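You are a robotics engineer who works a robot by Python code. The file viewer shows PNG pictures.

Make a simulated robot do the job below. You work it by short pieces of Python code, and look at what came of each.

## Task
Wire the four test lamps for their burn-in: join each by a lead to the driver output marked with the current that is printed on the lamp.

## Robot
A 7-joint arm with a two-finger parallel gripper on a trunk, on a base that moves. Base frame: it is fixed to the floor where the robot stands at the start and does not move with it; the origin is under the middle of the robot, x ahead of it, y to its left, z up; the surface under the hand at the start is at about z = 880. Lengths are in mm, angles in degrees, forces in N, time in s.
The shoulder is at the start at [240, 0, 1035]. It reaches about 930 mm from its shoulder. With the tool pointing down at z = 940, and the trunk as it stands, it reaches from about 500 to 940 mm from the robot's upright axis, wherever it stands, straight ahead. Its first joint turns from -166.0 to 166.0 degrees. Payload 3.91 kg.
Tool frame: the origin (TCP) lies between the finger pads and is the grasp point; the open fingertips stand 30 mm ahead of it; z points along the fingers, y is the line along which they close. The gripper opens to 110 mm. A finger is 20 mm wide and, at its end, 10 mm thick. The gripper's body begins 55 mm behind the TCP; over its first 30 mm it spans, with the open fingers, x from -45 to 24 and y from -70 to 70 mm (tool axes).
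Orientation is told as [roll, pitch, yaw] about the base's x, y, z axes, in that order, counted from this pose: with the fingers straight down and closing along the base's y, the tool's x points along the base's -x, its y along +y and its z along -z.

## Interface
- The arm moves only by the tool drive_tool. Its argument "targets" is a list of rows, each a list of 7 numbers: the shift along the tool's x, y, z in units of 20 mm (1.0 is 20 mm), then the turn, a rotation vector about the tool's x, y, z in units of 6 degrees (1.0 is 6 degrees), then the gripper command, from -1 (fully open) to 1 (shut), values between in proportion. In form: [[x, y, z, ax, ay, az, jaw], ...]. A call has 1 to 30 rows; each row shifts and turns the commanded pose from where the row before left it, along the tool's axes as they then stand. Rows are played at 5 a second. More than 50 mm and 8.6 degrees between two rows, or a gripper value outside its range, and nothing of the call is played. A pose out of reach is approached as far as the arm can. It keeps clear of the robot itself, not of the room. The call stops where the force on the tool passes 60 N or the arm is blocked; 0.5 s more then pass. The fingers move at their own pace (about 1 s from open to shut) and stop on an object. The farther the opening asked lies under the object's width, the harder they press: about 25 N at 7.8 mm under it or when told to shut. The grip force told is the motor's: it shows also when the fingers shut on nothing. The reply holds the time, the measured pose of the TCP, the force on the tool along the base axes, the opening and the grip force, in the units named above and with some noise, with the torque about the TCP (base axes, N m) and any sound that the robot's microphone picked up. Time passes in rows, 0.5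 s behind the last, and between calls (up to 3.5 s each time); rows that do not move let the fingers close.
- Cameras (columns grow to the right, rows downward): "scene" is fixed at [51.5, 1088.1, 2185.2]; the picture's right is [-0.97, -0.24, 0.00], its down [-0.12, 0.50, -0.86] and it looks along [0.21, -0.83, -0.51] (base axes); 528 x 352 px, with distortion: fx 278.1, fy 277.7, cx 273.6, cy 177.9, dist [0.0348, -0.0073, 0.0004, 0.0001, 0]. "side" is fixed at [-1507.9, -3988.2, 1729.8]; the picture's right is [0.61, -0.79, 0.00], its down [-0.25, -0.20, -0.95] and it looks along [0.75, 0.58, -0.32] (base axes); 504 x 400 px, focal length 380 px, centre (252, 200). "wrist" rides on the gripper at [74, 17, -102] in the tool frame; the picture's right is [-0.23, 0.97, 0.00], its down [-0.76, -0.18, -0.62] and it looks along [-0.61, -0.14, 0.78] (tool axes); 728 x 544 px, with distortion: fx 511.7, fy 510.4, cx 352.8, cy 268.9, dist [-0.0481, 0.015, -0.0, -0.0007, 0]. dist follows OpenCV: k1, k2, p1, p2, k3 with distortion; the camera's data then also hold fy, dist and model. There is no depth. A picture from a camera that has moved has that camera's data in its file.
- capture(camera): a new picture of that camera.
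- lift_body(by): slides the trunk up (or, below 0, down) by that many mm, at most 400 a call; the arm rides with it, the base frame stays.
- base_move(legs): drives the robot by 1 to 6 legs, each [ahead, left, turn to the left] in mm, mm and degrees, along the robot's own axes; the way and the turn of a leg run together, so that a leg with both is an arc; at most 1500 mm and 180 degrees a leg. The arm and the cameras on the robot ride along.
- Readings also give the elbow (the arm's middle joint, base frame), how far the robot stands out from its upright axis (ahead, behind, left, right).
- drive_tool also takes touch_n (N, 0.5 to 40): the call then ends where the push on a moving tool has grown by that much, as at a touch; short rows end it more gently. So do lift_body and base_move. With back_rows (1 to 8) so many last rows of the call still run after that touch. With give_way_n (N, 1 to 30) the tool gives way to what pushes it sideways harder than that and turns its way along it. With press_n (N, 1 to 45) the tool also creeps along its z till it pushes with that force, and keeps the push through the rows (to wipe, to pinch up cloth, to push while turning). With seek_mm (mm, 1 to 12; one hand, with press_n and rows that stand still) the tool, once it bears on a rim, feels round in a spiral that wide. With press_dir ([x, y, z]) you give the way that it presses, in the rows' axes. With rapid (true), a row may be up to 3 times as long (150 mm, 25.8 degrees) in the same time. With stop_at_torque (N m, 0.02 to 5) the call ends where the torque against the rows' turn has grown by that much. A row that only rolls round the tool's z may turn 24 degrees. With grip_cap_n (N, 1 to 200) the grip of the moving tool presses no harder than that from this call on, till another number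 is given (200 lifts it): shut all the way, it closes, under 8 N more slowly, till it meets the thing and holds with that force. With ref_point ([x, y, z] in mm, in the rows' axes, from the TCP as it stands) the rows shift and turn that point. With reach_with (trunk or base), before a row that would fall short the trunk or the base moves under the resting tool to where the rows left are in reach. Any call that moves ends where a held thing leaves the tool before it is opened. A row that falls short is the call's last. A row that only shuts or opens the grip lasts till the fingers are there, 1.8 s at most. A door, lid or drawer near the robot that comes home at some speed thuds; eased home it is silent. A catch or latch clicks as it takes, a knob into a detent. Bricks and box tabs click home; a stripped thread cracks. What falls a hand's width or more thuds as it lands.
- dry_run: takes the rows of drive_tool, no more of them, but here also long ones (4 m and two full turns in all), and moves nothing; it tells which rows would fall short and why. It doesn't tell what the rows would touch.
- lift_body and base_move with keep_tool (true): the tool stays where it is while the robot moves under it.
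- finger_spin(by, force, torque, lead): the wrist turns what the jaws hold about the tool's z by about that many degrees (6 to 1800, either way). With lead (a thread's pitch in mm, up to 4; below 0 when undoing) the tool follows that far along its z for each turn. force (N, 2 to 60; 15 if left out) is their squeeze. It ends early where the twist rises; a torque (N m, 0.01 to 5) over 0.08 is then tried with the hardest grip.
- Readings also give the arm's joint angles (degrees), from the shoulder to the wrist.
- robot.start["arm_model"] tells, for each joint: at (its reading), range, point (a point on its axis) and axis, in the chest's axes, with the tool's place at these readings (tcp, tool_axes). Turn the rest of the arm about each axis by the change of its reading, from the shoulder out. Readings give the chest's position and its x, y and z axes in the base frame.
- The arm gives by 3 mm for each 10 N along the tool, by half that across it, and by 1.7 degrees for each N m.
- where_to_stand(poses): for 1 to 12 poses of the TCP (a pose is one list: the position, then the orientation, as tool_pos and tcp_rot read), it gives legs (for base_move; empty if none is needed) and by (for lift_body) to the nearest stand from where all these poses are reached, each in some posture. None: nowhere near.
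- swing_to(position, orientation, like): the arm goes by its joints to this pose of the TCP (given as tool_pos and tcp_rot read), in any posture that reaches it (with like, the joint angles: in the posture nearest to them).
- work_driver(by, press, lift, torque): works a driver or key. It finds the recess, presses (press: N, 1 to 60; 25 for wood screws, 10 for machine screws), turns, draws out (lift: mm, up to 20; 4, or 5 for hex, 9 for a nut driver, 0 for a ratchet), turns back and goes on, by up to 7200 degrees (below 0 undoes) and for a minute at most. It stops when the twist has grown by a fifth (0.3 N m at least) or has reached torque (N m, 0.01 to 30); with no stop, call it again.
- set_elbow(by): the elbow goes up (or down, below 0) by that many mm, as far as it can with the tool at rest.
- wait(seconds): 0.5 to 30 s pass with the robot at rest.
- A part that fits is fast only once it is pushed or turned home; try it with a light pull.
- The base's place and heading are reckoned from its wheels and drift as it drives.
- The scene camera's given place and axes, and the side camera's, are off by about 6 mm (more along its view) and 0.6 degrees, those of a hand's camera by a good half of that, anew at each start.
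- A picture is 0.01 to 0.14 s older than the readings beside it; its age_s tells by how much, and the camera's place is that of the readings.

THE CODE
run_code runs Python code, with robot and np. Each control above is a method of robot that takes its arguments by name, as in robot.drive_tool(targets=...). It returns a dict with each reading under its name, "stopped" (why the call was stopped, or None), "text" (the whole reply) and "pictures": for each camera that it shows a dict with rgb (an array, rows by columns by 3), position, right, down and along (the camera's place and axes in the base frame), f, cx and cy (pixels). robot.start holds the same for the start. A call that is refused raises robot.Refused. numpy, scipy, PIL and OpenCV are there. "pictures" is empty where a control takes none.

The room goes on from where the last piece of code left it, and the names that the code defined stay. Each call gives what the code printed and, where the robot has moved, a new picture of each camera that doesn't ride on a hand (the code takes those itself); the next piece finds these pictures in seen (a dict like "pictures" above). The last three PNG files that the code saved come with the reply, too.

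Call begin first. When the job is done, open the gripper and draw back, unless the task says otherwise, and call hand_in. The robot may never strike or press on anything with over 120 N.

Request:
begin()

```text
The code runs in /workdir/runs/start0.
t: 0.0
tool_pos: [486.1, -266.1, 1175.6]
tcp_rot: [0.0, 0.1, 0.1]
force: [-0.3, -0.3, 0.5]
moment: [-0.02, 0.01, -0.02]
grip_width: 109.9
finger_force: 0.0
joint angles: [-14.9, 117.7, 54.7, 103.2, 51.7, 113.0, 74.6]
elbow: [547.1, 50.9, 1218.9]
trunk travel left (down, up): [-550.0, 132.0]
robot x, y, heading: [-0.6, -0.7, 0.0]
stands out: [619.0, 340.0, 340.0, 340.0]
chest position: [140.7, 0.6, 1035.2]
chest axes: [[1.0, 0.0, 0.0], [0.0, 1.0, 0.0], [0.0, 0.0, 1.0]]
at 0 s; pictures: scene, side
```

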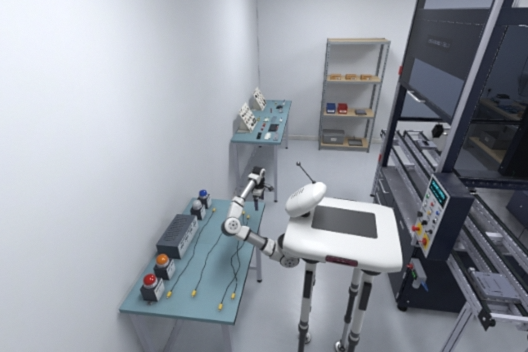

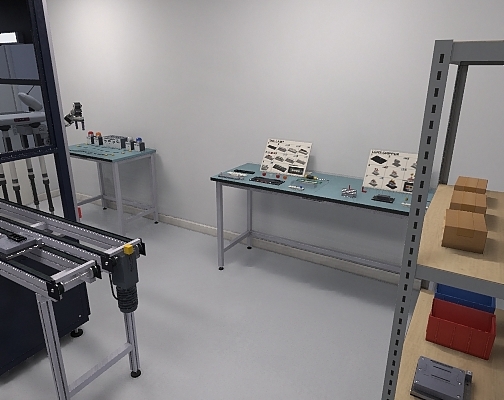

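```python
from PIL import Image
import cv2, json
print({k:(v if k!='pictures' else list(v.keys())) for k,v in robot.start.items()})
r=robot.capture(camera='wrist')
p=r['pictures']['wrist']
print({k:v for k,v in p.items() if k!='rgb'})
Image.fromarray(p['rgb']).save('w.png')
s=robot.start['pictures']['scene']['rgb']
Image.fromarray(s[160:350,100:300]).resize((1000,950),Image.BICUBIC).save('s.png')
```

```text
{'stopped': None, 'text': 't: 0.0\ntool_pos: [486.1, -266.1, 1175.6]\ntcp_rot: [0.0, 0.1, 0.1]\nforce: [-0.3, -0.3, 0.5]\nmoment: [-0.02, 0.01, -0.02]\ngrip_width: 109.9\nfinger_force: 0.0\njoint angles: [-14.9, 117.7, 54.7, 103.2, 51.7, 113.0, 74.6]\nelbow: [547.1, 50.9, 1218.9]\ntrunk travel left (down, up): [-550.0, 132.0]\nrobot x, y, heading: [-0.6, -0.7, 0.0]\nstands out: [619.0, 340.0, 340.0, 340.0]\nchest position: [140.7, 0.6, 1035.2]\nchest axes: [[1.0, 0.0, 0.0], [0.0, 1.0, 0.0], [0.0, 0.0, 1.0]]', 't': 0.0, 'tool_pos': [486.1, -266.1, 1175.6], 'tcp_rot': [0.0, 0.1, 0.1], 'force': [-0.3, -0.3, 0.5], 'moment': [-0.02, 0.01, -0.02], 'grip_width': 109.9, 'finger_force': 0.0, 'joint angles': [-14.9, 117.7, 54.7, 103.2, 51.7, 113.0, 74.6], 'elbow': [547.1, 50.9, 1218.9], 'trunk travel left (down, up)': [-550.0, 132.0], 'robot x, y, heading': [-0.6, -0.7, 0.0], 'stands out': [619.0, 340.0, 340.0, 340.0], 'chest position': [140.7, 0.6, 1035.2], 'chest axes': [[1.0, 0.0, 0.0], [0.0, 1.0, 0.0], [0.0, 0.0, 1.0]], 'pictures': ['scene', 'wrist', 'side'], 'arm_model': {'at': [-14.86, 117.74, 54.66, 103.21, 51.69, 113.05, 74.58], 'range': [[-164.0, 164.0], [-66.0, 124.0], [-147.0, 147.0], [2.0, 147.0], [-164.0, 164.0], [-115.0, 115.0], [-172.0, 172.0]], 'point': [[100.0, 0.0, 100.0], [100.0, 0.0, 0.0], [192.4, 24.5, 50.3], [406.2, 51.4, 185.7], [406.9, -49.8, 250.9], [346.8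, -266.9, 346.9], [346.8, -266.9, 276.9]], 'axis': [[0.0, 0.0, -1.0], [0.2564, -0.9666, 0.0], [0.8554, 0.2269, 0.4655], [0.5154, -0.4618, -0.7219], [-0.2452, -0.8867, 0.3921], [0.9638, -0.2666, -0.0001], [-0.0003, -0.0006, -1.0]], 'slides': [False, False, False, False, False, False, False], 'tcp': [346.8, -267.0, 141.9], 'tool_axes': [[-1.0, 0.0007, 0.0003], [0.0007, 1.0, -0.0006], [-0.0003, -0.0006, -1.0]]}}
{'position': array([ 412.8, -249.6, 1278.9]), 'right': array([ 2.276e-01,  9.738e-01, -7.000e-04]), 'down': array([ 0.7615, -0.1775,  0.6235]), 'along': array([ 0.607 , -0.1424, -0.7819]), 'f': 511.7, 'cx': 352.8, 'cy': 268.9, 'fy': 510.4, 'dist': array([-0.0481,  0.015 , -0.    , -0.0007,  0.    ]), 'model': 'radial', 'age_s': 0.025}
at 0 s; pictures: w.png, s.png
```

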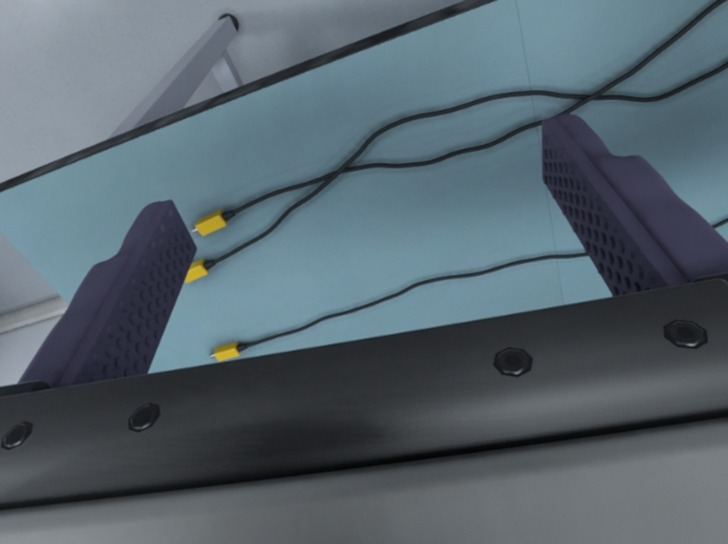

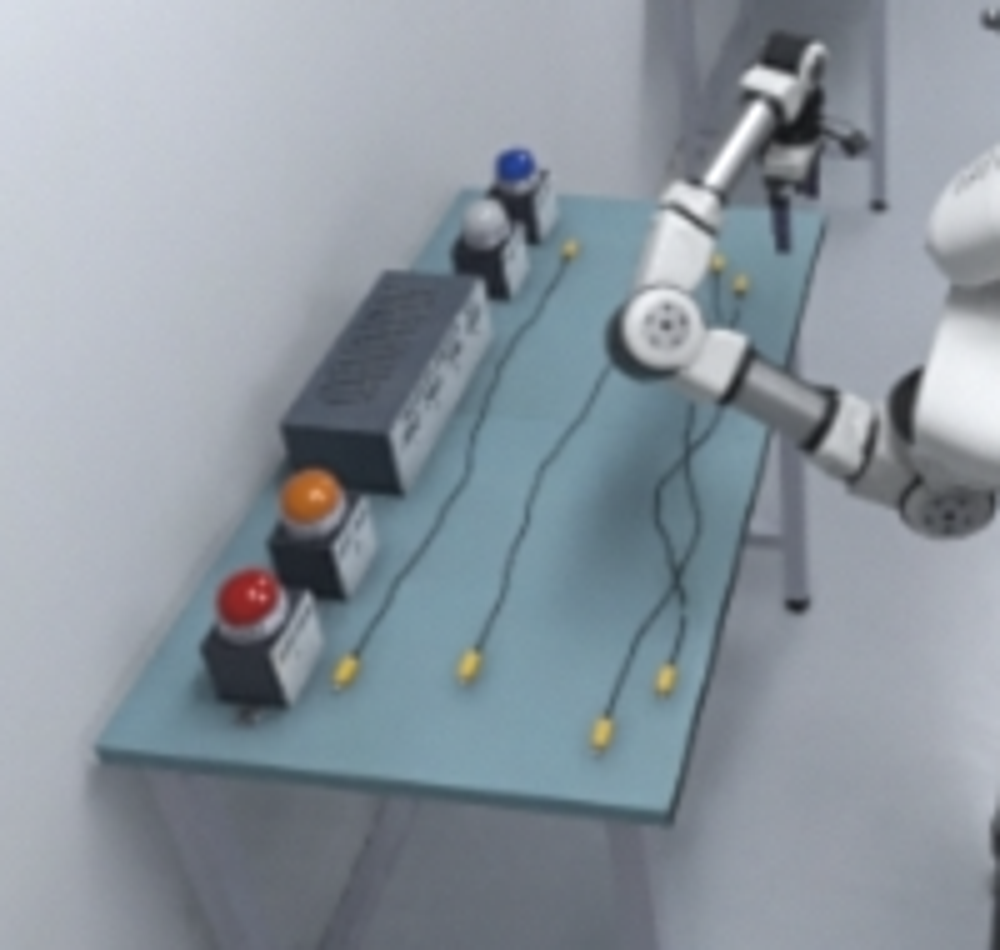

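```python
from scipy.spatial.transform import Rotation as Rot
R0=np.diag([-1.,1,-1])
def rpy2R(rpy): return Rot.from_euler('xyz',rpy,degrees=True).as_matrix()@R0
def R2rpy(R): return Rot.from_matrix(R@R0.T).as_euler('xyz',degrees=True)
def Kd(p):
    K=np.array([[p['f'],0,p['cx']],[0,p.get('fy',p['f']),p['cy']],[0,0,1.]])
    return K,np.array(p.get('dist',np.zeros(5)),float)
def camR(p):
    M=np.array([p['right'],p['down'],p['along']],float).T
    U,S,Vt=np.linalg.svd(M); return U@Vt
def ray(p,u,v):
    K,d=Kd(p)
    n=cv2.undistortPoints(np.array([[[u,v]]],float),K,d)[0,0]
    w=camR(p)@np.array([n[0],n[1],1.]); return np.array(p['position'],float),w/np.linalg.norm(w)
def onz(p,u,v,z=880):
    o,w=ray(p,u,v); return o+w*(z-o[2])/w[2]
def proj(p,X):
    K,d=Kd(p); X=np.atleast_2d(np.array(X,float))
    c=(X-p['position'])@camR(p)
    return cv2.projectPoints(c.reshape(-1,1,3),np.zeros(3),np.zeros(3),K,d)[0].reshape(-1,2)
def tri(obs):
    A=np.zeros((3,3));b=np.zeros(3)
    for p,u,v in obs:
        o,w=ray(p,u,v);M=np.eye(3)-np.outer(w,w);A+=M;b+=M@o
    X=np.linalg.solve(A,b)
    return X,[np.round(proj(p,X)[0]-[u,v],1).tolist() for p,u,v in obs]
np.set_printoptions(precision=1,suppress=True,linewidth=150)
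sc=robot.start['pictures']['scene']
def S(u,v,z=880): return onz(sc,100+(u+.5)/5-.5,160+(v+.5)/5-.5,z)
for n,(u,v) in dict(c1=(98,748),c2=(672,808),c3=(825,213),c4=(462,190),red=(285,708),org=(340,598),drvL=(402,492),white=(508,298),blue=(540,243),p1=(347,670),p2=(469,665),p3=(601,733),p4=(666,679),q1=(570,248),q3=(740,285),q4=(716,263)).items():
    print(n,S(u,v))
for u,v in [(210,224),(195,271),(227,352)]: print(onz(p,u,v,885))
```

```text
c1 [1025.6  408.9  880. ]
c2 [436.6 335.2 880. ]
c3 [ 556.1 -658.7  880. ]
c4 [1150.7 -579.6  880. ]
red [868.8 326.3 880. ]
org [891.2 189.3 880. ]
drvL [905.9  31.  880. ]
white [ 950.9 -342.8  880. ]
blue [ 964.  -477.1  880. ]
p1 [831.4 271.  880. ]
p2 [707.3 235.3 880. ]
p3 [536.5 277.  880. ]
p4 [494.5 202.  880. ]
q1 [ 913.6 -476.2  880. ]
q3 [ 630.2 -452.   880. ]
q4 [ 682.5 -493.9  880. ]
[ 636.9 -437.6  885. ]
[ 685.7 -474.4  885. ]
[ 804.1 -488.1  885. ]
at 0 s; pictures: none, as the robot has not moved
```

```python
state={'r':r,'jaw':-1.0}
def upd(r):
    state['r']=r; return r
def pose():
    r=state['r']; return np.array(r['tool_pos'],float), rpy2R(r['tcp_rot'])
def show(r=None):
    r=r or state['r']
    print('t',r['t'],'pos',r['tool_pos'],'rot',r['tcp_rot'],'F',r['force'],'M',r['moment'],'w',r['grip_width'],'ff',r['finger_force'],'stop',r['stopped'])
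    print('   q',r['joint angles'],'elbow',r['elbow'],'base',r['robot x, y, heading'],'trunk',r['trunk travel left (down, up)'])
    extra=[l for l in r['text'].split('\n') if l.split(':')[0] not in ('t','tool_pos','tcp_rot','force','moment','grip_width','finger_force','joint angles','elbow','trunk travel left (down, up)','robot x, y, heading','stands out','chest position','chest axes')]
    if extra: print('   ',extra)
def rows_to(P0,Ra,P1,Rb,jaw,step=30,astep=6,n=None):
    rv=Rot.from_matrix(Ra.T@Rb).as_rotvec()
    if n is None: n=int(max(1,np.ceil(np.linalg.norm(P1-P0)/step),np.ceil(np.degrees(np.linalg.norm(rv))/astep)))
    rows=[];R=Ra.copy();d=(P1-P0)/n;dR=Rot.from_rotvec(rv/n).as_matrix()
    for i in range(n):
        rows.append([float(x) for x in list(R.T@d/20)+list(np.degrees(rv/n)/6)]+[float(jaw)]); R=R@dR
    return rows
def plan(P,rpy=None,R=None,jaw=None,step=30,astep=6):
    P0,Ra=pose()
    Rb=R if R is not None else (Ra if rpy is None else rpy2R(rpy))
    return rows_to(P0,Ra,np.array(P,float),Rb,state['jaw'] if jaw is None else jaw,step,astep)
def go(P,rpy=None,R=None,jaw=None,step=30,astep=6,quiet=False,**kw):
    if jaw is not None: state['jaw']=jaw
    rows=plan(P,rpy,R,None,step,astep)
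    for i in range(0,len(rows),30):
        r=upd(robot.drive_tool(targets=rows[i:i+30],**kw))
        if r['stopped']: break
    if not quiet or r['stopped']: show(r)
    return r
def dry(P,rpy=None,R=None):
    rows=plan(P,rpy,R,None,45,8)
    d=robot.dry_run(targets=rows[:30]); print(d['text']); return d
pics={}
def snap(name,rot=True,scale=1):
    r=robot.capture(camera='wrist'); p=r['pictures']['wrist']; pics[name]=p
    if 'tool_pos' in r: upd(r); p['tool_pos']=r['tool_pos'];p['tcp_rot']=r['tcp_rot']
    im=Image.fromarray(p['rgb'])
    if scale!=1: im=im.resize((int(728*scale),int(544*scale)),Image.BICUBIC)
    im.save(name+'.png'); return p
print(r.keys())
dry([620,-300,1130],[0,-20,20])
```

```text
dict_keys(['stopped', 'text', 'taken', 'pictures'])
Traceback (most recent call last):
  File "code3", line 43, in <module>
    dry([620,-300,1130],[0,-20,20])
    ~~~^^^^^^^^^^^^^^^^^^^^^^^^^^^^
  File "code3", line 33, in dry
    rows=plan(P,rpy,R,None,45,8)
  File "code3", line 21, in plan
    P0,Ra=pose()
          ~~~~^^
  File "code3", line 6, in pose
    r=state['r']; return np.array(r['tool_pos'],float), rpy2R(r['tcp_rot'])
                                  ~^^^^^^^^^^^^
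KeyError: 'tool_pos'
at 0 s; pictures: none, as the robot has not moved
```

```python
print(r['text'],r['taken'])
state['r']=robot.start
dry([620,-300,1130],[0,-20,20])
dry([620,0,1130],[0,-20,20])
dry([620,250,1130],[0,-20,20])
```

```text
taken 
every row is in reach
every row is in reach
every row is in reach
at 0 s; pictures: scene, side
```

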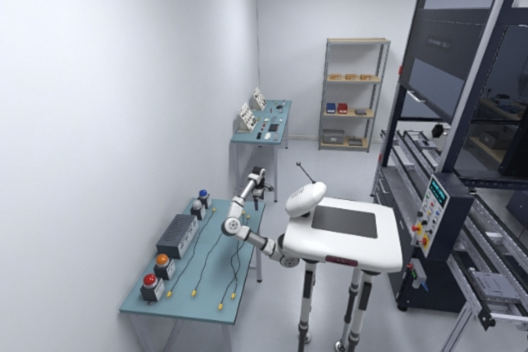

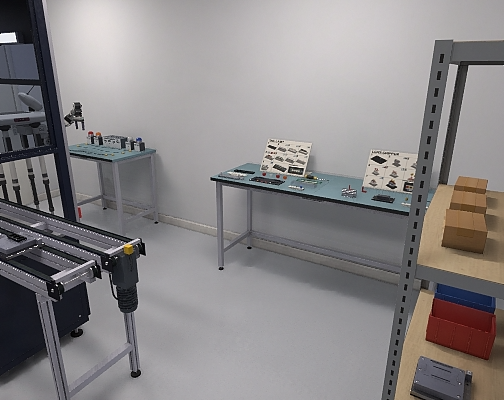

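```python
go([690,-400,1100],[0,-25,20]); snap('a1')
go([660,-120,1100],[0,-25,20]); snap('a2')
go([630,220,1100],[0,-25,20]); snap('a3')
```

```text
t 2.3 pos [690.3, -400.4, 1101.8] rot [-0.1, -25.0, 19.9] F [0.4, -0.4, 0.7] M [-0.01, 0.02, 0.0] w 109.9 ff 0.1 stop None
   q [8.7, 119.0, 88.0, 73.2, 87.6, 105.0, 80.8] elbow [544.3, -79.8, 1212.3] base [-0.6, -0.7, 0.0] trunk [-550.0, 132.0]
    ["joints allow a turn about the tool's z of: [90.0, -250.0]"]
t 4.8 pos [660.6, -121.6, 1099.8] rot [-0.3, -24.9, 19.8] F [0.2, -0.1, -0.3] M [0.01, 0.04, 0.0] w 109.9 ff 0.0 stop None
   q [-43.0, 115.5, 64.2, 114.9, 81.0, 103.3, 84.5] elbow [497.3, 193.5, 1202.5] base [-0.6, -0.7, 0.0] trunk [-550.0, 132.0]
    ["joints allow a turn about the tool's z of: [80.0, -250.0]"]
t 7.7 pos [627.5, 221.0, 1102.0] rot [0.1, -25.0, 20.4] F [0.5, 0.7, 0.4] M [-0.04, 0.03, 0.04] w 109.9 ff 0.1 stop None
   q [-91.4, 102.1, 56.1, 116.4, 82.7, 97.8, 130.6] elbow [260.1, 347.3, 1130.7] base [-0.6, -0.7, 0.0] trunk [-550.0, 132.0]
    ["joints allow a turn about the tool's z of: [40.0, -150.0]"]
at 8 s; pictures: scene, side, a1.png, a2.png, a3.png
```

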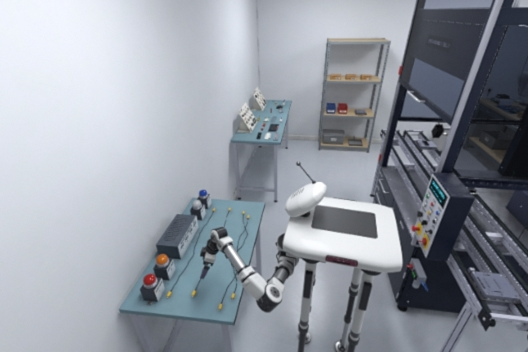

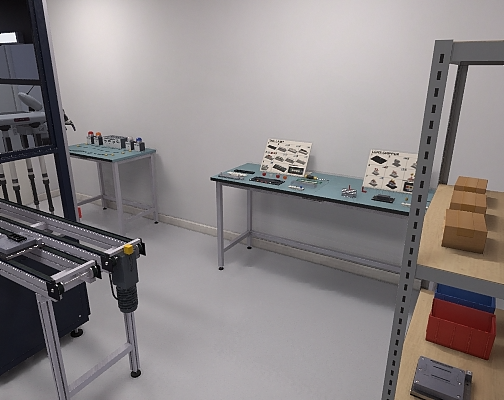

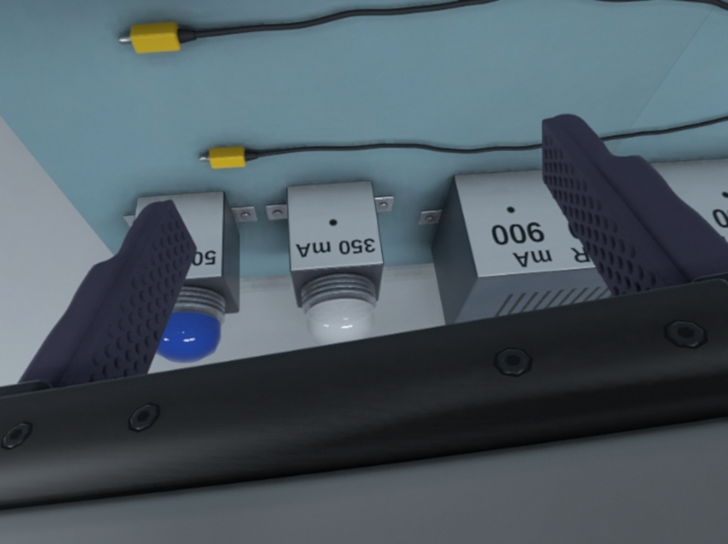

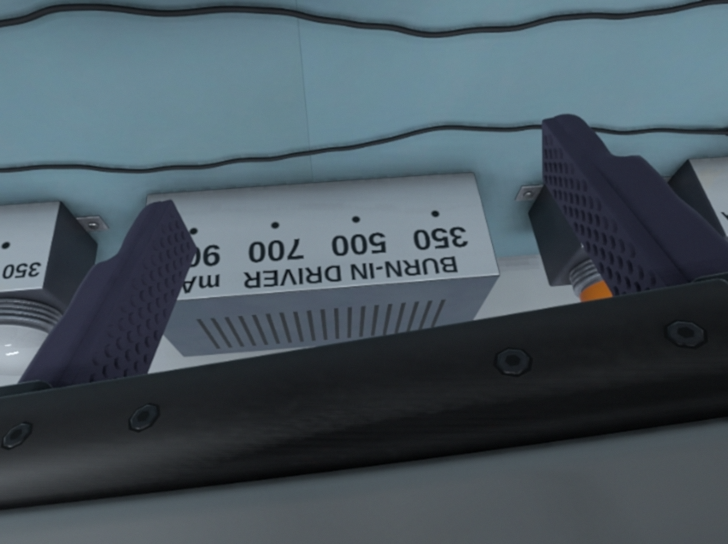

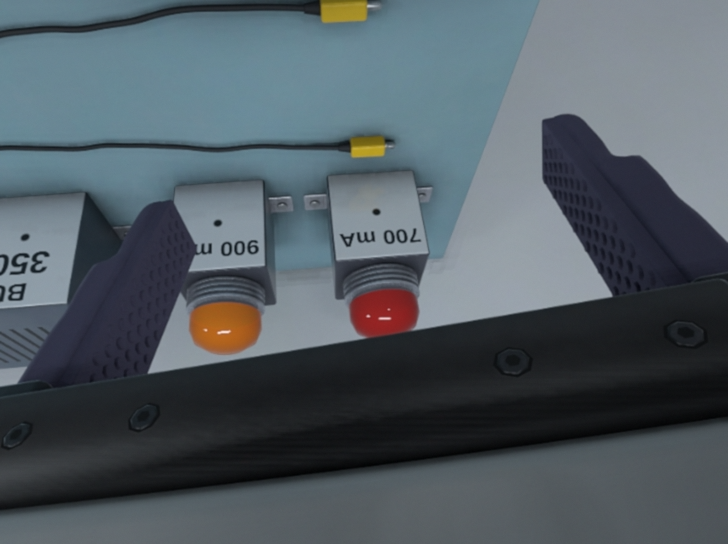

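```python
a1,a2,a3=pics['a1'],pics['a2'],pics['a3']
print('white',tri([(a1,333,222),(a2,6,245)]))
print('d900',tri([(a1,511,209),(a2,193,231)]))
print('d700',tri([(a1,725,194),(a2,275,225)]))
print('d350',tri([(a3,25,237),(a2,435,213)]))
for n,p_,u,v in [('drvR',a2,148,196),('drvL',a2,474,173),('whR',a1,288,186),('whL',a1,372,181),('blL',a1,223,192),('blR',a1,137,197),('orR',a3,174,186),('orL',a3,263,180),('rdR',a3,328,175),('rdL',a3,413,170)]:
    print(n,onz(p_,u,v,880))
for n,p_,u,v in [('Ar',a1,228,156),('Br',a1,156,37),('Al',a3,368,146),('Bl',a3,344,8)]: print(n,onz(p_,u,v,888))
print(onz(p,0,188),onz(p,480,0))
```

```text
white (array([ 957.5, -363.4,  922. ]), [[-0.0, -0.2], [0.0, 0.2]])
d900 (array([ 937.2, -204.5,  922.4]), [[-0.0, -0.2], [0.0, 0.2]])
d700 (array([ 803.5, -136.5, 1001.3]), [[0.0, 0.2], [-0.0, -0.2]])
d350 (array([913. ,   4.9, 920. ]), [[0.1, 0.6], [-0.0, -0.5]])
drvR [ 944.9 -247.1  880. ]
drvL [907.4  47.9 880. ]
whR [ 962.1 -400.9  880. ]
whL [ 954.  -324.2  880. ]
blL [ 971.3 -459.5  880. ]
blR [ 978.7 -536.   880. ]
orR [894.8 125.8 880. ]
orL [885.4 202.6 880. ]
rdR [877.3 259.5 880. ]
rdL [868.5 335.5 880. ]
Ar [ 911.3 -450.4  888. ]
Br [ 800.5 -485.2  888. ]
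Al [828.9 286.2 888. ]
Bl [707.7 250.2 888. ]
[ 559.2 -610.6  880. ] [ 504.7 -178.6  880. ]
at 8 s; pictures: none, as the robot has not moved
```

```python
go([600,100,1130],[0,-25,15])
r=upd(robot.base_move(legs=[[84,-191,7.2]])); show(r); print(r['stands out'],r['chest position'],r['chest axes'])
```

```text
t 9.3 pos [598.6, 99.5, 1127.4] rot [0.3, -25.0, 14.5] F [-0.2, -0.8, 1.2] M [0.0, 0.03, 0.0] w 109.9 ff 0.1 stop None
   q [-85.1, 109.5, 49.4, 124.3, 72.5, 98.4, 117.4] elbow [295.5, 324.8, 1175.1] base [-0.6, -0.7, 0.0] trunk [-550.0, 132.0]
    ["joints allow a turn about the tool's z of: [60.0, -20.0]"]
t 11.4 pos [677.9, -12.5, 1127.7] rot [0.3, -24.9, 21.4] F [-0.5, 0.5, 1.0] M [-0.02, -0.01, -0.01] w 109.9 ff 0.0 stop None
   q [-85.1, 109.5, 49.4, 124.3, 72.5, 98.4, 117.4] elbow [349.1, 180.7, 1172.9] base [96.0, -182.4, 6.8] trunk [-550.0, 133.0]
[635.0, 340.0, 402.0, 340.0] [233.7, -165.0, 1034.1] [[0.9927, 0.1202, 0.0002], [-0.1202, 0.9927, -0.0004], [-0.0003, 0.0004, 1.0]]
at 11 s; pictures: scene, side
```

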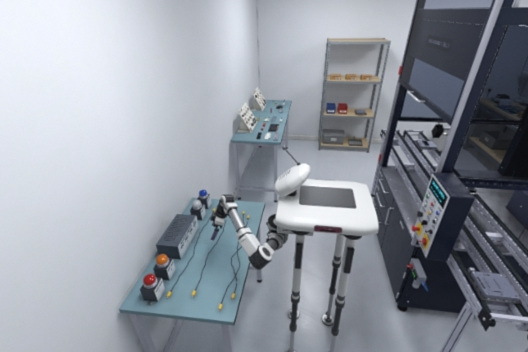

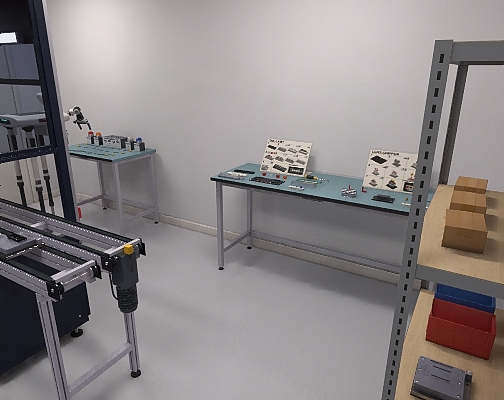

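```python
TH=7.2
RT=Rot.from_euler('z',TH,degrees=True).as_matrix()
def T(u,v,z): return RT@np.array([u,v,z],float)
def Ti(P): return RT.T@np.array(P,float)
def snap(name,save=True,scale=1):
    rr=upd(robot.wait(seconds=0.5))
    r=robot.capture(camera='wrist'); p=r['pictures']['wrist']; pics[name]=p
    p['tool_pos']=rr['tool_pos'];p['tcp_rot']=rr['tcp_rot'];p['w']=rr['grip_width']
    im=Image.fromarray(p['rgb'])
    if scale!=1: im=im.resize((int(728*scale),int(544*scale)),Image.BICUBIC)
    if save: im.save(name+'.png')
    return p
go(T(770,120,1030),[0,-25,20]); snap('b1')
go(T(740,-210,1040),[0,-25,20]); snap('b2')
go(T(770,-545,1030),[0,-25,20]); snap('b3')
```

```text
t 13.7 pos [750.0, 215.4, 1029.8] rot [0.0, -24.8, 20.5] F [0.9, 0.0, 0.2] M [-0.02, 0.01, -0.03] w 109.9 ff 0.1 stop None
   q [-88.3, 94.9, 67.0, 101.7, 91.9, 89.4, 152.4] elbow [334.9, 205.4, 1077.5] base [96.2, -182.8, 6.8] trunk [-550.0, 133.0]
    ["joints allow a turn about the tool's z of: [20.0, -330.0]"]
t 17.1 pos [757.2, -113.6, 1038.3] rot [0.2, -24.9, 19.6] F [-0.2, 0.0, -0.4] M [-0.01, -0.02, -0.03] w 109.9 ff 0.0 stop None
   q [-63.4, 108.6, 66.2, 125.7, 85.6, 92.9, 101.4] elbow [477.9, 152.2, 1161.1] base [96.2, -182.7, 6.8] trunk [-550.0, 133.0]
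    ["joints allow a turn about the tool's z of: [70.0, -270.0]"]
t 20.5 pos [830.5, -443.3, 1032.0] rot [0.0, -25.2, 19.9] F [0.7, 0.2, -1.0] M [-0.02, 0.01, 0.0] w 109.9 ff 0.2 stop None
   q [-4.5, 114.0, 85.9, 91.0, 90.8, 97.8, 81.3] elbow [661.9, -123.2, 1183.0] base [96.2, -182.7, 6.8] trunk [-550.0, 133.0]
    ["joints allow a turn about the tool's z of: [90.0, -250.0]"]
at 21 s; pictures: scene, side, b1.png, b2.png, b3.png
```

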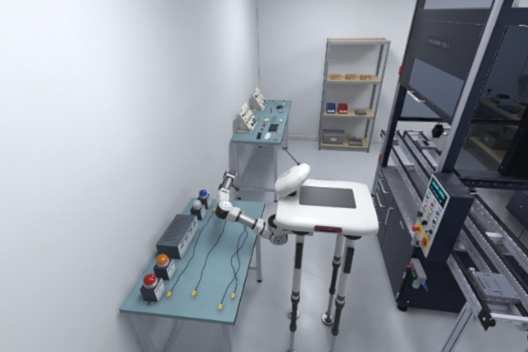

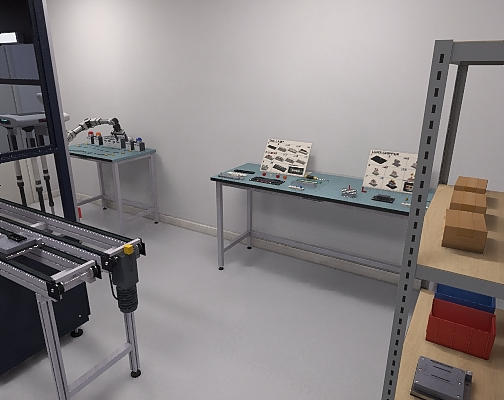

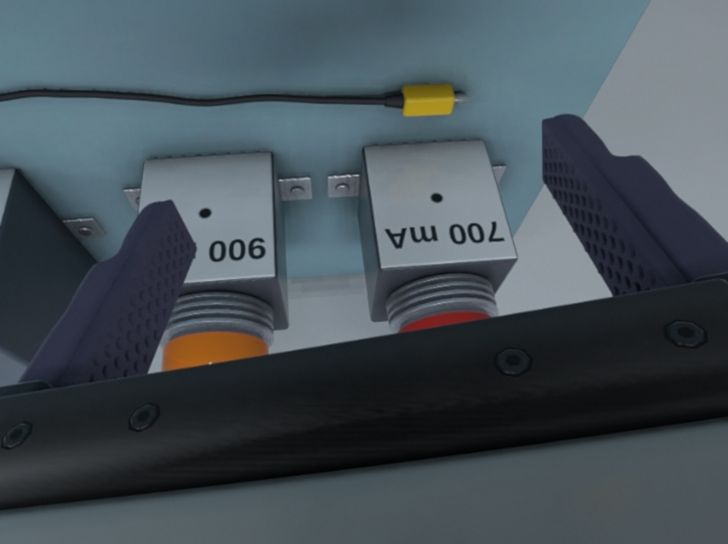

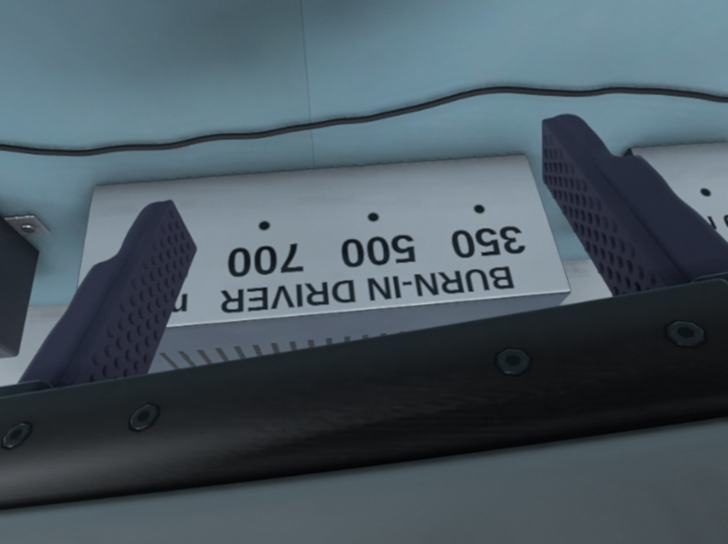

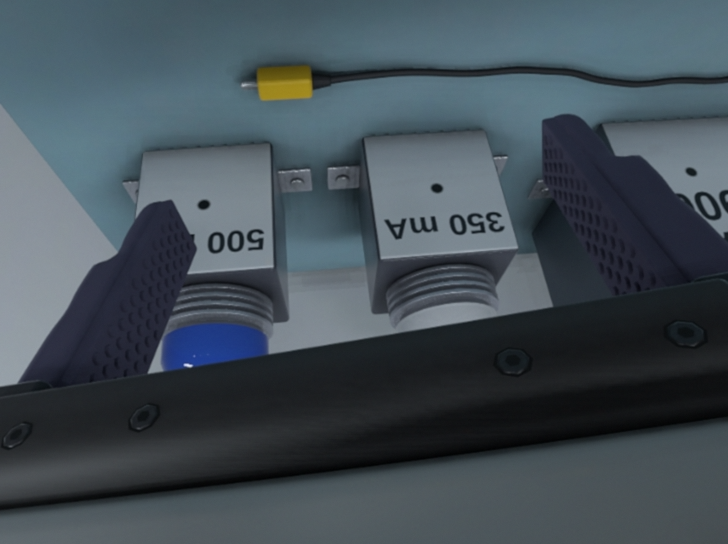

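```python
views=[('c1',T(815,-610,975),[0,-25,15]),('c2',T(810,-480,975),[0,-25,15]),('c3',T(800,-400,1000),[0,-15,-15]),('c4',T(800,-400,1000),[0,-20,55]),
('c5',T(815,-285,975),[0,-25,15]),('c6',T(815,-145,975),[0,-25,15]),('c7',T(820,-215,1080),[0,5,15]),('c8',T(790,-100,1000),[15,-25,-15]),('c9',T(800,-30,1000),[-15,-15,45]),
('c10',T(815,50,975),[0,-25,15]),('c11',T(815,185,975),[0,-25,15])]
for n,P,rp in views:
    r=go(P,rp,quiet=True)
    if r['stopped']: break
    snap(n,save=False); print(n,state['r']['tool_pos'],P,state['r']['tcp_rot'],state['r']['joint angles'])
def sheet(names,fn,cols=3,w=485):
    h=int(w*544/728); rows=(len(names)+cols-1)//cols
    im=Image.new('RGB',(cols*w,rows*h))
    for i,n in enumerate(names): im.paste(Image.fromarray(pics[n]['rgb']).resize((w,h),Image.LANCZOS),((i%cols)*w,(i//cols)*h))
    im.save(fn)
sheet([v[0] for v in views if v[0] in pics],'sheet.png')
```

```text
c1 [885.8, -504.8, 976.1] [ 885. -503.  975.] [-0.4, -24.9, 15.6] [6.6, 107.7, 93.2, 75.6, 97.0, 91.1, 90.1]
c2 [863.8, -375.6, 974.6] [ 863.8 -374.7  975. ] [0.1, -25.0, 14.7] [-15.6, 109.0, 88.1, 98.4, 95.9, 89.6, 89.0]
c3 [845.2, -293.5, 999.4] [ 843.8 -296.6 1000. ] [0.1, -15.0, -15.2] [-31.6, 105.4, 77.9, 103.1, 84.0, 88.6, 128.4]
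c4 [843.5, -297.1, 1001.6] [ 843.8 -296.6 1000. ] [0.0, -20.1, 55.4] [-20.9, 115.0, 88.9, 95.9, 82.0, 99.4, 57.9]
c5 [844.5, -182.5, 974.5] [ 844.3 -180.6  975. ] [0.2, -24.9, 14.7] [-46.3, 106.2, 80.5, 114.6, 95.8, 86.4, 101.8]
c6 [827.9, -42.4, 973.6] [826.7 -41.7 975. ] [0.1, -25.0, 14.7] [-65.6, 102.0, 77.7, 116.8, 95.5, 83.2, 118.7]
c7 [839.8, -107.6, 1080.8] [ 840.5 -110.5 1080. ] [-0.3, 5.2, 15.2] [-44.5, 111.1, 74.7, 84.2, 65.2, 109.0, 124.8]
c8 [795.9, -1.0, 1001.0] [ 796.3   -0.2 1000. ] [15.3, -25.3, -15.1] [-74.0, 100.2, 72.0, 121.6, 97.1, 85.2, 148.9]
c9 [797.4, 72.1, 999.3] [ 797.5   70.5 1000. ] [-14.8, -15.0, 44.8] [-77.1, 95.4, 70.0, 108.6, 87.3, 88.2, 111.0]
c10 [802.6, 150.0, 975.3] [802.3 151.8 975. ] [-0.3, -25.0, 15.3] [-81.7, 93.6, 73.8, 105.2, 95.3, 83.3, 147.5]
c11 [786.7, 288.5, 976.3] [785.4 285.7 975. ] [0.1, -25.0, 15.0] [-84.1, 92.7, 73.2, 86.4, 93.0, 82.4, 169.3]
at 46 s; pictures: scene, side, sheet.png
```

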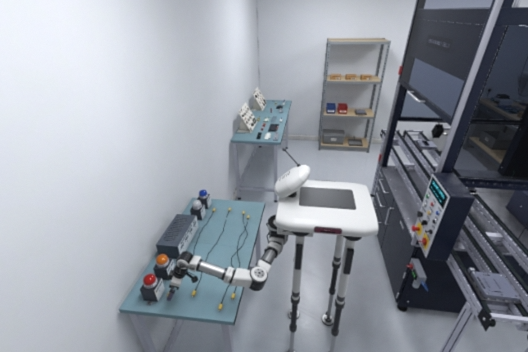

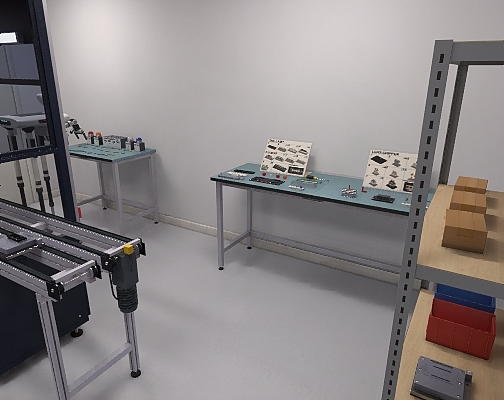

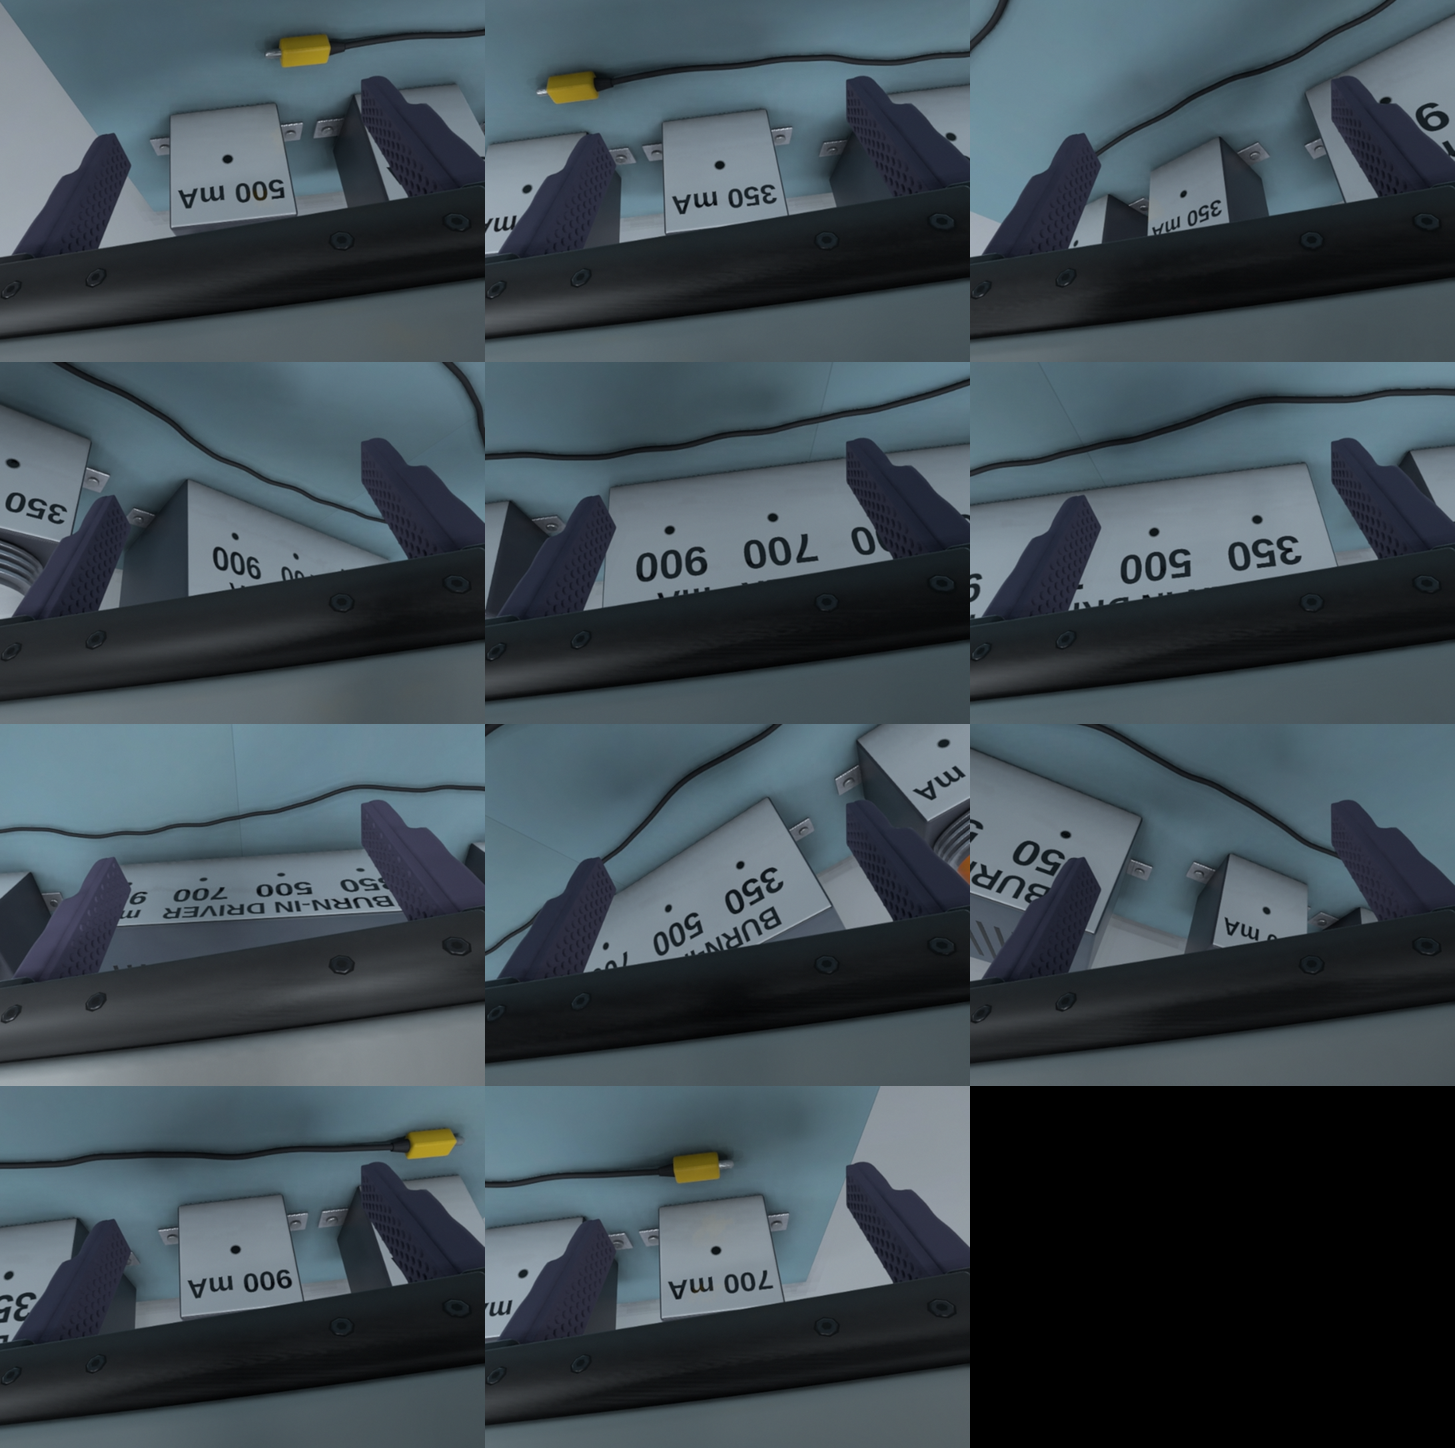

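```python
from scipy import ndimage as ndi
from scipy.optimize import least_squares
S0=dict(red=T(903,185,921),org=T(903,51,921),d350=T(905,-109,921),d500=T(905,-179,921),d700=T(905,-250,921),d900=T(905,-320,921),wht=T(904,-480,921),blu=T(903,-616,921))
def hole(p,u,v,win=26):
    g=p['rgb'].astype(float).mean(2)
    u0,v0=int(round(u)),int(round(v))
    if u0<12 or v0<12 or u0>715 or v0>530: return None
    x0,y0=max(0,u0-win),max(0,v0-win)
    c=g[y0:v0+win+1,x0:u0+win+1]
    bg=np.percentile(c,70); lo=c.min()
    lab,n=ndi.label(c<(bg+lo)/2)
    best=None
    for i in range(1,n+1):
        m=lab==i; ys,xs=np.nonzero(m)
        if not(12<len(xs)<600) or xs.min()==0 or ys.min()==0 or xs.max()==c.shape[1]-1 or ys.max()==c.shape[0]-1: continue
        cov=np.cov(xs,ys); fill=len(xs)/(4*np.pi*np.sqrt(max(np.linalg.det(cov),1e-6)))
        if fill<0.9: continue
        md=ndi.binary_dilation(m,iterations=2); ring=ndi.binary_dilation(md,iterations=2)&~md
        if c[ring].std()>0.12*bg or c[m].mean()>0.6*np.median(c[ring]): continue
        b=np.median(c[ring]); w=np.clip((b-c)/(b-np.percentile(c[m],30)),0,1)*md
        yy,xx=np.mgrid[:c.shape[0],:c.shape[1]]
        cu,cv_=(w*xx).sum()/w.sum()+x0,(w*yy).sum()/w.sum()+y0
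        d=np.hypot(cu-u,cv_-v)
        if best is None or d<best[0]: best=(d,cu,cv_,w.sum())
    return None if best is None else best[1:]
obs=[]
for n in ['b1','b2','b3']+[v[0] for v in views]:
    p_=pics[n]
    Rt=rpy2R(p_['tcp_rot'])
    print(n,'cam in tool',Rt.T@(p_['position']-np.array(p_['tool_pos'])),np.round(Rt.T@p_['along'],4).tolist())
    for k,X in S0.items():
        if (X-p_['position'])@p_['along']<50: continue
        u,v=proj(p_,X)[0]; h=hole(p_,u,v)
        if h: obs.append((n,k,h[0],h[1])); print('    ',k,np.round([h[0],h[1],h[0]-u,h[1]-v,h[2]],1))
```

```text
b1 cam in tool [  73.9   18.8 -103.2] [-0.6059, -0.1444, 0.7823]
     red [436.3 197.4  -2.4   5.8  82.5]
     org [204.7 212.7  -2.6   5.5  90.6]
b2 cam in tool [ 74.4  18.5 -99.4] [-0.6075, -0.1404, 0.7818]
     org [705.1 191.9  -5.6   1.5  58.8]
     d350 [478.8 208.6  -3.2  -0.5  68.5]
     d500 [372.8 216.6  -3.2  -0.7  71.9]
     d700 [263.9 225.2  -1.8  -0.9  74.9]
b3 cam in tool [  73.1   18.9 -101. ] [-0.6064, -0.1415, 0.7825]
     d900 [690.8 171.4   0.8  -3.   71.6]
     wht [436.5 187.8  -0.5  -2.9  84.8]
     blu [203.4 204.2   0.1  -2.7  91. ]
c1 cam in tool [ 73.2  18.  -99.5] [-0.6068, -0.1441, 0.7818]
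     blu [341.3 238.7  -3.   -2.6 158.6]
c2 cam in tool [ 73.2  17.8 -98.9] [-0.6081, -0.1406, 0.7814]
     wht [352.  247.7  -4.9  -2.4 154.9]
     blu [ 62.9 283.7  -3.2  -2.  144.2]
c3 cam in tool [  72.8   18.2 -102.8] [-0.6066, -0.1422, 0.7821]
     wht [320.1 291.2  -5.6   1.8  78.5]
c4 cam in tool [  72.9   17.7 -100.5] [-0.6066, -0.1463, 0.7814]
     d700 [443.8 291.6   3.1  -1.4  53.3]
     d900 [352.6 261.6   3.7  -2.1  78.5]
     wht [ 19.  152.    3.3  -3.8 222.5]
c5 cam in tool [  73.5   17.7 -101.2] [-0.608, -0.1438, 0.7808]
     d700 [431.6 233.3  -6.   -0.5 158.4]
     d900 [276.8 252.3  -6.8  -0.3 155.3]
c6 cam in tool [  74.1   17.9 -101.2] [-0.6057, -0.1418, 0.7829]
     d350 [430.7 236.4  -6.2  -0.3 159.1]
     d500 [275.9 255.3  -6.4  -0.3 156. ]
c7 cam in tool [  74.3   18.5 -100.7] [-0.6087, -0.1412, 0.7806]
     d350 [540.5 218.8  -3.6  -4.1  51.9]
     d500 [421.5 226.   -3.6  -4.5  49.1]
     d700 [305.  233.2  -2.   -5.   47.5]
c8 cam in tool [  73.5   17.3 -100. ] [-0.6062, -0.1425, 0.7825]
     org [688.   28.8 -10.   10.9 179. ]
     d350 [382.8 211.7  -5.6   4.5 113.7]
     d500 [274.8 276.7  -5.1   4.   93.3]
     d700 [181.  333.4  -3.8   2.9  76.3]
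c9 cam in tool [  74.8   17.  -100.3] [-0.6066, -0.1392, 0.7827]
     org [444.7 280.1  -5.2  -2.5  97.7]
     d350 [143.2 165.9  -3.3  -5.2 139.5]
c10 cam in tool [  75.4   19.3 -102.3] [-0.6081, -0.1435, 0.7807]
     org [353.2 245.5  -5.3   4.5 153.2]
     d350 [ 12.8 284.4  -7.8   2.6 141.2]
c11 cam in tool [  74.7   17.4 -100.9] [-0.6067, -0.1429, 0.7821]
     red [346.3 246.8  -2.9   6.9 153.3]
     org [ 56.8 281.6  -2.5   6.1 144.3]
at 46 s; pictures: none, as the robot has not moved
```

```python
names=sorted(set(o[0] for o in obs)); keys=list(S0)
Cn=np.mean([rpy2R(pics[n]['tcp_rot']).T@(pics[n]['position']-np.array(pics[n]['tool_pos'])) for n in names],0)
Rn=Rot.from_matrix([rpy2R(pics[n]['tcp_rot']).T@camR(pics[n]) for n in names]).mean().as_matrix()
print(Cn,np.round(Rn,4).tolist())
Cn=np.array([74,17.5,-101.5])
K,D=Kd(pics['b1'])
def pj(c): return cv2.projectPoints(np.array(c,float).reshape(-1,1,3),np.zeros(3),np.zeros(3),K,D)[0].reshape(-1,2)
def campose(p,mode):
    if mode=='pic': return np.array(p['position'],float),camR(p)
    Rt=rpy2R(p['tcp_rot']); return np.array(p['tool_pos'])+Rt@Cn,Rt@Rn
def res(x,mode):
    dc,dr=x[:3],Rot.from_rotvec(np.radians(x[3:6])).as_matrix(); X=x[6:].reshape(-1,3); out=[]
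    for n,k,u,v in obs:
        C,R=campose(pics[n],mode); C=C+R@dc; R=R@dr
        out+=list(pj((X[keys.index(k)]-C)@R)[0]-[u,v])
    return np.r_[out,x[:3]/3*0.5,x[3:6]/0.35*0.5]
for mode in ['pic','tool']:
    s=least_squares(res,np.r_[np.zeros(6),np.array([S0[k] for k in keys]).ravel()],args=(mode,))
    print(mode,'rms',np.sqrt(np.mean(s.fun[:-6]**2)),np.round(s.x[:6],2).tolist())
    for k,X in zip(keys,s.x[6:].reshape(-1,3)): print('  ',k,Ti(X))
```

```text
[  73.8   18.1 -100.8] [[-0.2277, -0.7614, -0.607], [0.9737, -0.1776, -0.1425], [0.0006, -0.6235, 0.7818]]
pic rms 0.7534472692579235 [-0.64, -0.1, -3.46, 0.08, -0.3, 0.22]
   red [903.6 181.6 923.3]
   org [902.8  46.1 922.3]
   d350 [ 900.  -113.5  922.7]
   d500 [ 900.5 -183.2  922. ]
   d700 [ 900.7 -253.8  921.8]
   d900 [ 899.3 -324.3  922.9]
   wht [ 899.1 -483.1  921.9]
   blu [ 897.7 -618.5  921.3]
tool rms 0.8431864867110557 [-0.98, 1.8, -5.23, 0.22, -0.01, 0.25]
   red [903.4 182.3 925.3]
   org [901.7  47.2 925.2]
   d350 [ 900.7 -113.1  924.7]
   d500 [ 900.8 -183.3  924.2]
   d700 [ 899.4 -253.3  924.5]
   d900 [ 898.1 -323.5  924.3]
   wht [ 899.1 -483.3  922.9]
   blu [ 894.3 -618.3  925.5]
at 46 s; pictures: none, as the robot has not moved
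```

```python
s=least_squares(res,np.r_[np.zeros(6),np.array([S0[k] for k in keys]).ravel()],args=('pic',))
DC,DR=s.x[:3].copy(),Rot.from_rotvec(np.radians(s.x[3:6])).as_matrix()
SK={k:X.copy() for k,X in zip(keys,s.x[6:].reshape(-1,3))}
def cal(p):
    q=dict(p); R=camR(p); q['position']=np.array(p['position'])+R@DC; R=R@DR
    q['right'],q['down'],q['along']=R[:,0],R[:,1],R[:,2]; return q
def crop(p,u,v,hw=60,hh=40,s=8,marks=None,gain=1.4,grid=True):
    x0,y0=int(max(0,min(728-2*hw,u-hw))),int(max(0,min(544-2*hh,v-hh)))
    c=np.clip(p['rgb'][y0:y0+2*hh,x0:x0+2*hw].astype(float)*gain,0,255).astype(np.uint8)
    c=cv2.resize(c,None,fx=s,fy=s,interpolation=cv2.INTER_CUBIC)
    if grid:
        for x in range((x0//10+1)*10,x0+2*hw,10):
            X=int((x-x0+.5)*s); cv2.line(c,(X,0),(X,8),(255,255,255),1)
            if x%20==0: cv2.putText(c,str(x),(X-14,22),0,0.45,(255,255,255),1)
        for y in range((y0//10+1)*10,y0+2*hh,10):
            Y=int((y-y0+.5)*s); cv2.line(c,(0,Y),(8,Y),(255,255,255),1)
            if y%20==0: cv2.putText(c,str(y),(10,Y+5),0,0.45,(255,255,255),1)
    for m in (marks or []):
        pts=((np.atleast_2d(m[0])-[x0,y0]+.5)*s).astype(int)
        if len(pts)==1: cv2.drawMarker(c,tuple(int(a) for a in pts[0]),m[1],cv2.MARKER_CROSS,12,1)
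        else: cv2.polylines(c,[pts.reshape(-1,1,2)],False,m[1],1,cv2.LINE_AA)
    return c
Image.fromarray(np.vstack([crop(pics['c11'],325,120,70,40),crop(pics['c1'],455,75,70,40)])).save('k.png')
```

```text
at 46 s; pictures: k.png
```

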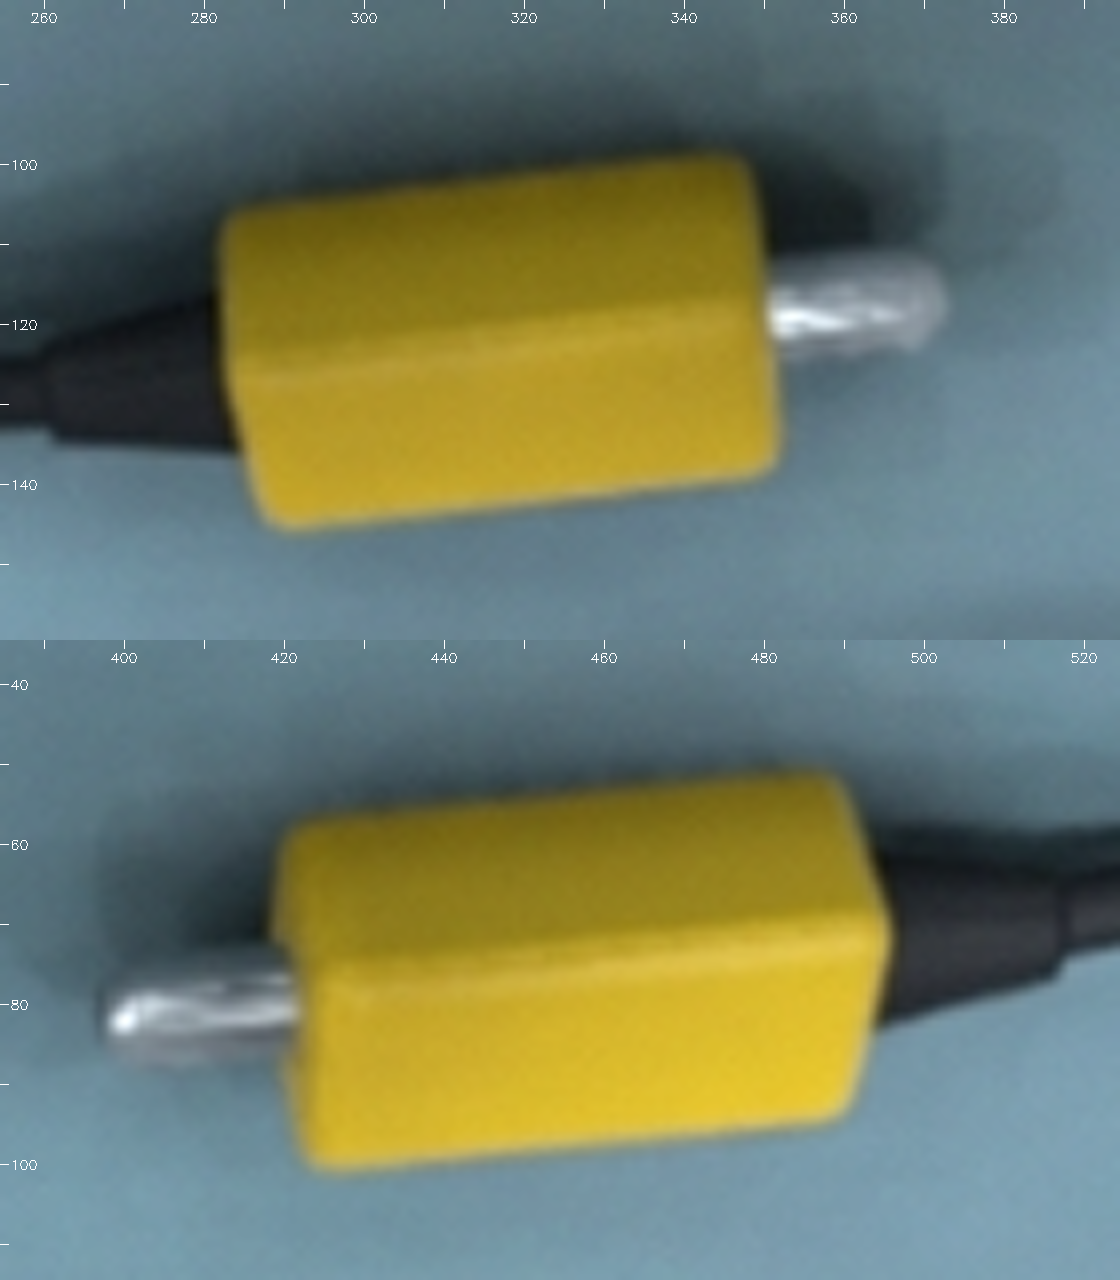

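```python
from skimage import measure
```

```text
Traceback (most recent call last):
  File "code13", line 2, in <module>
    from skimage import measure
ModuleNotFoundError: No module named 'skimage'
at 46 s; pictures: none, as the robot has not moved
```

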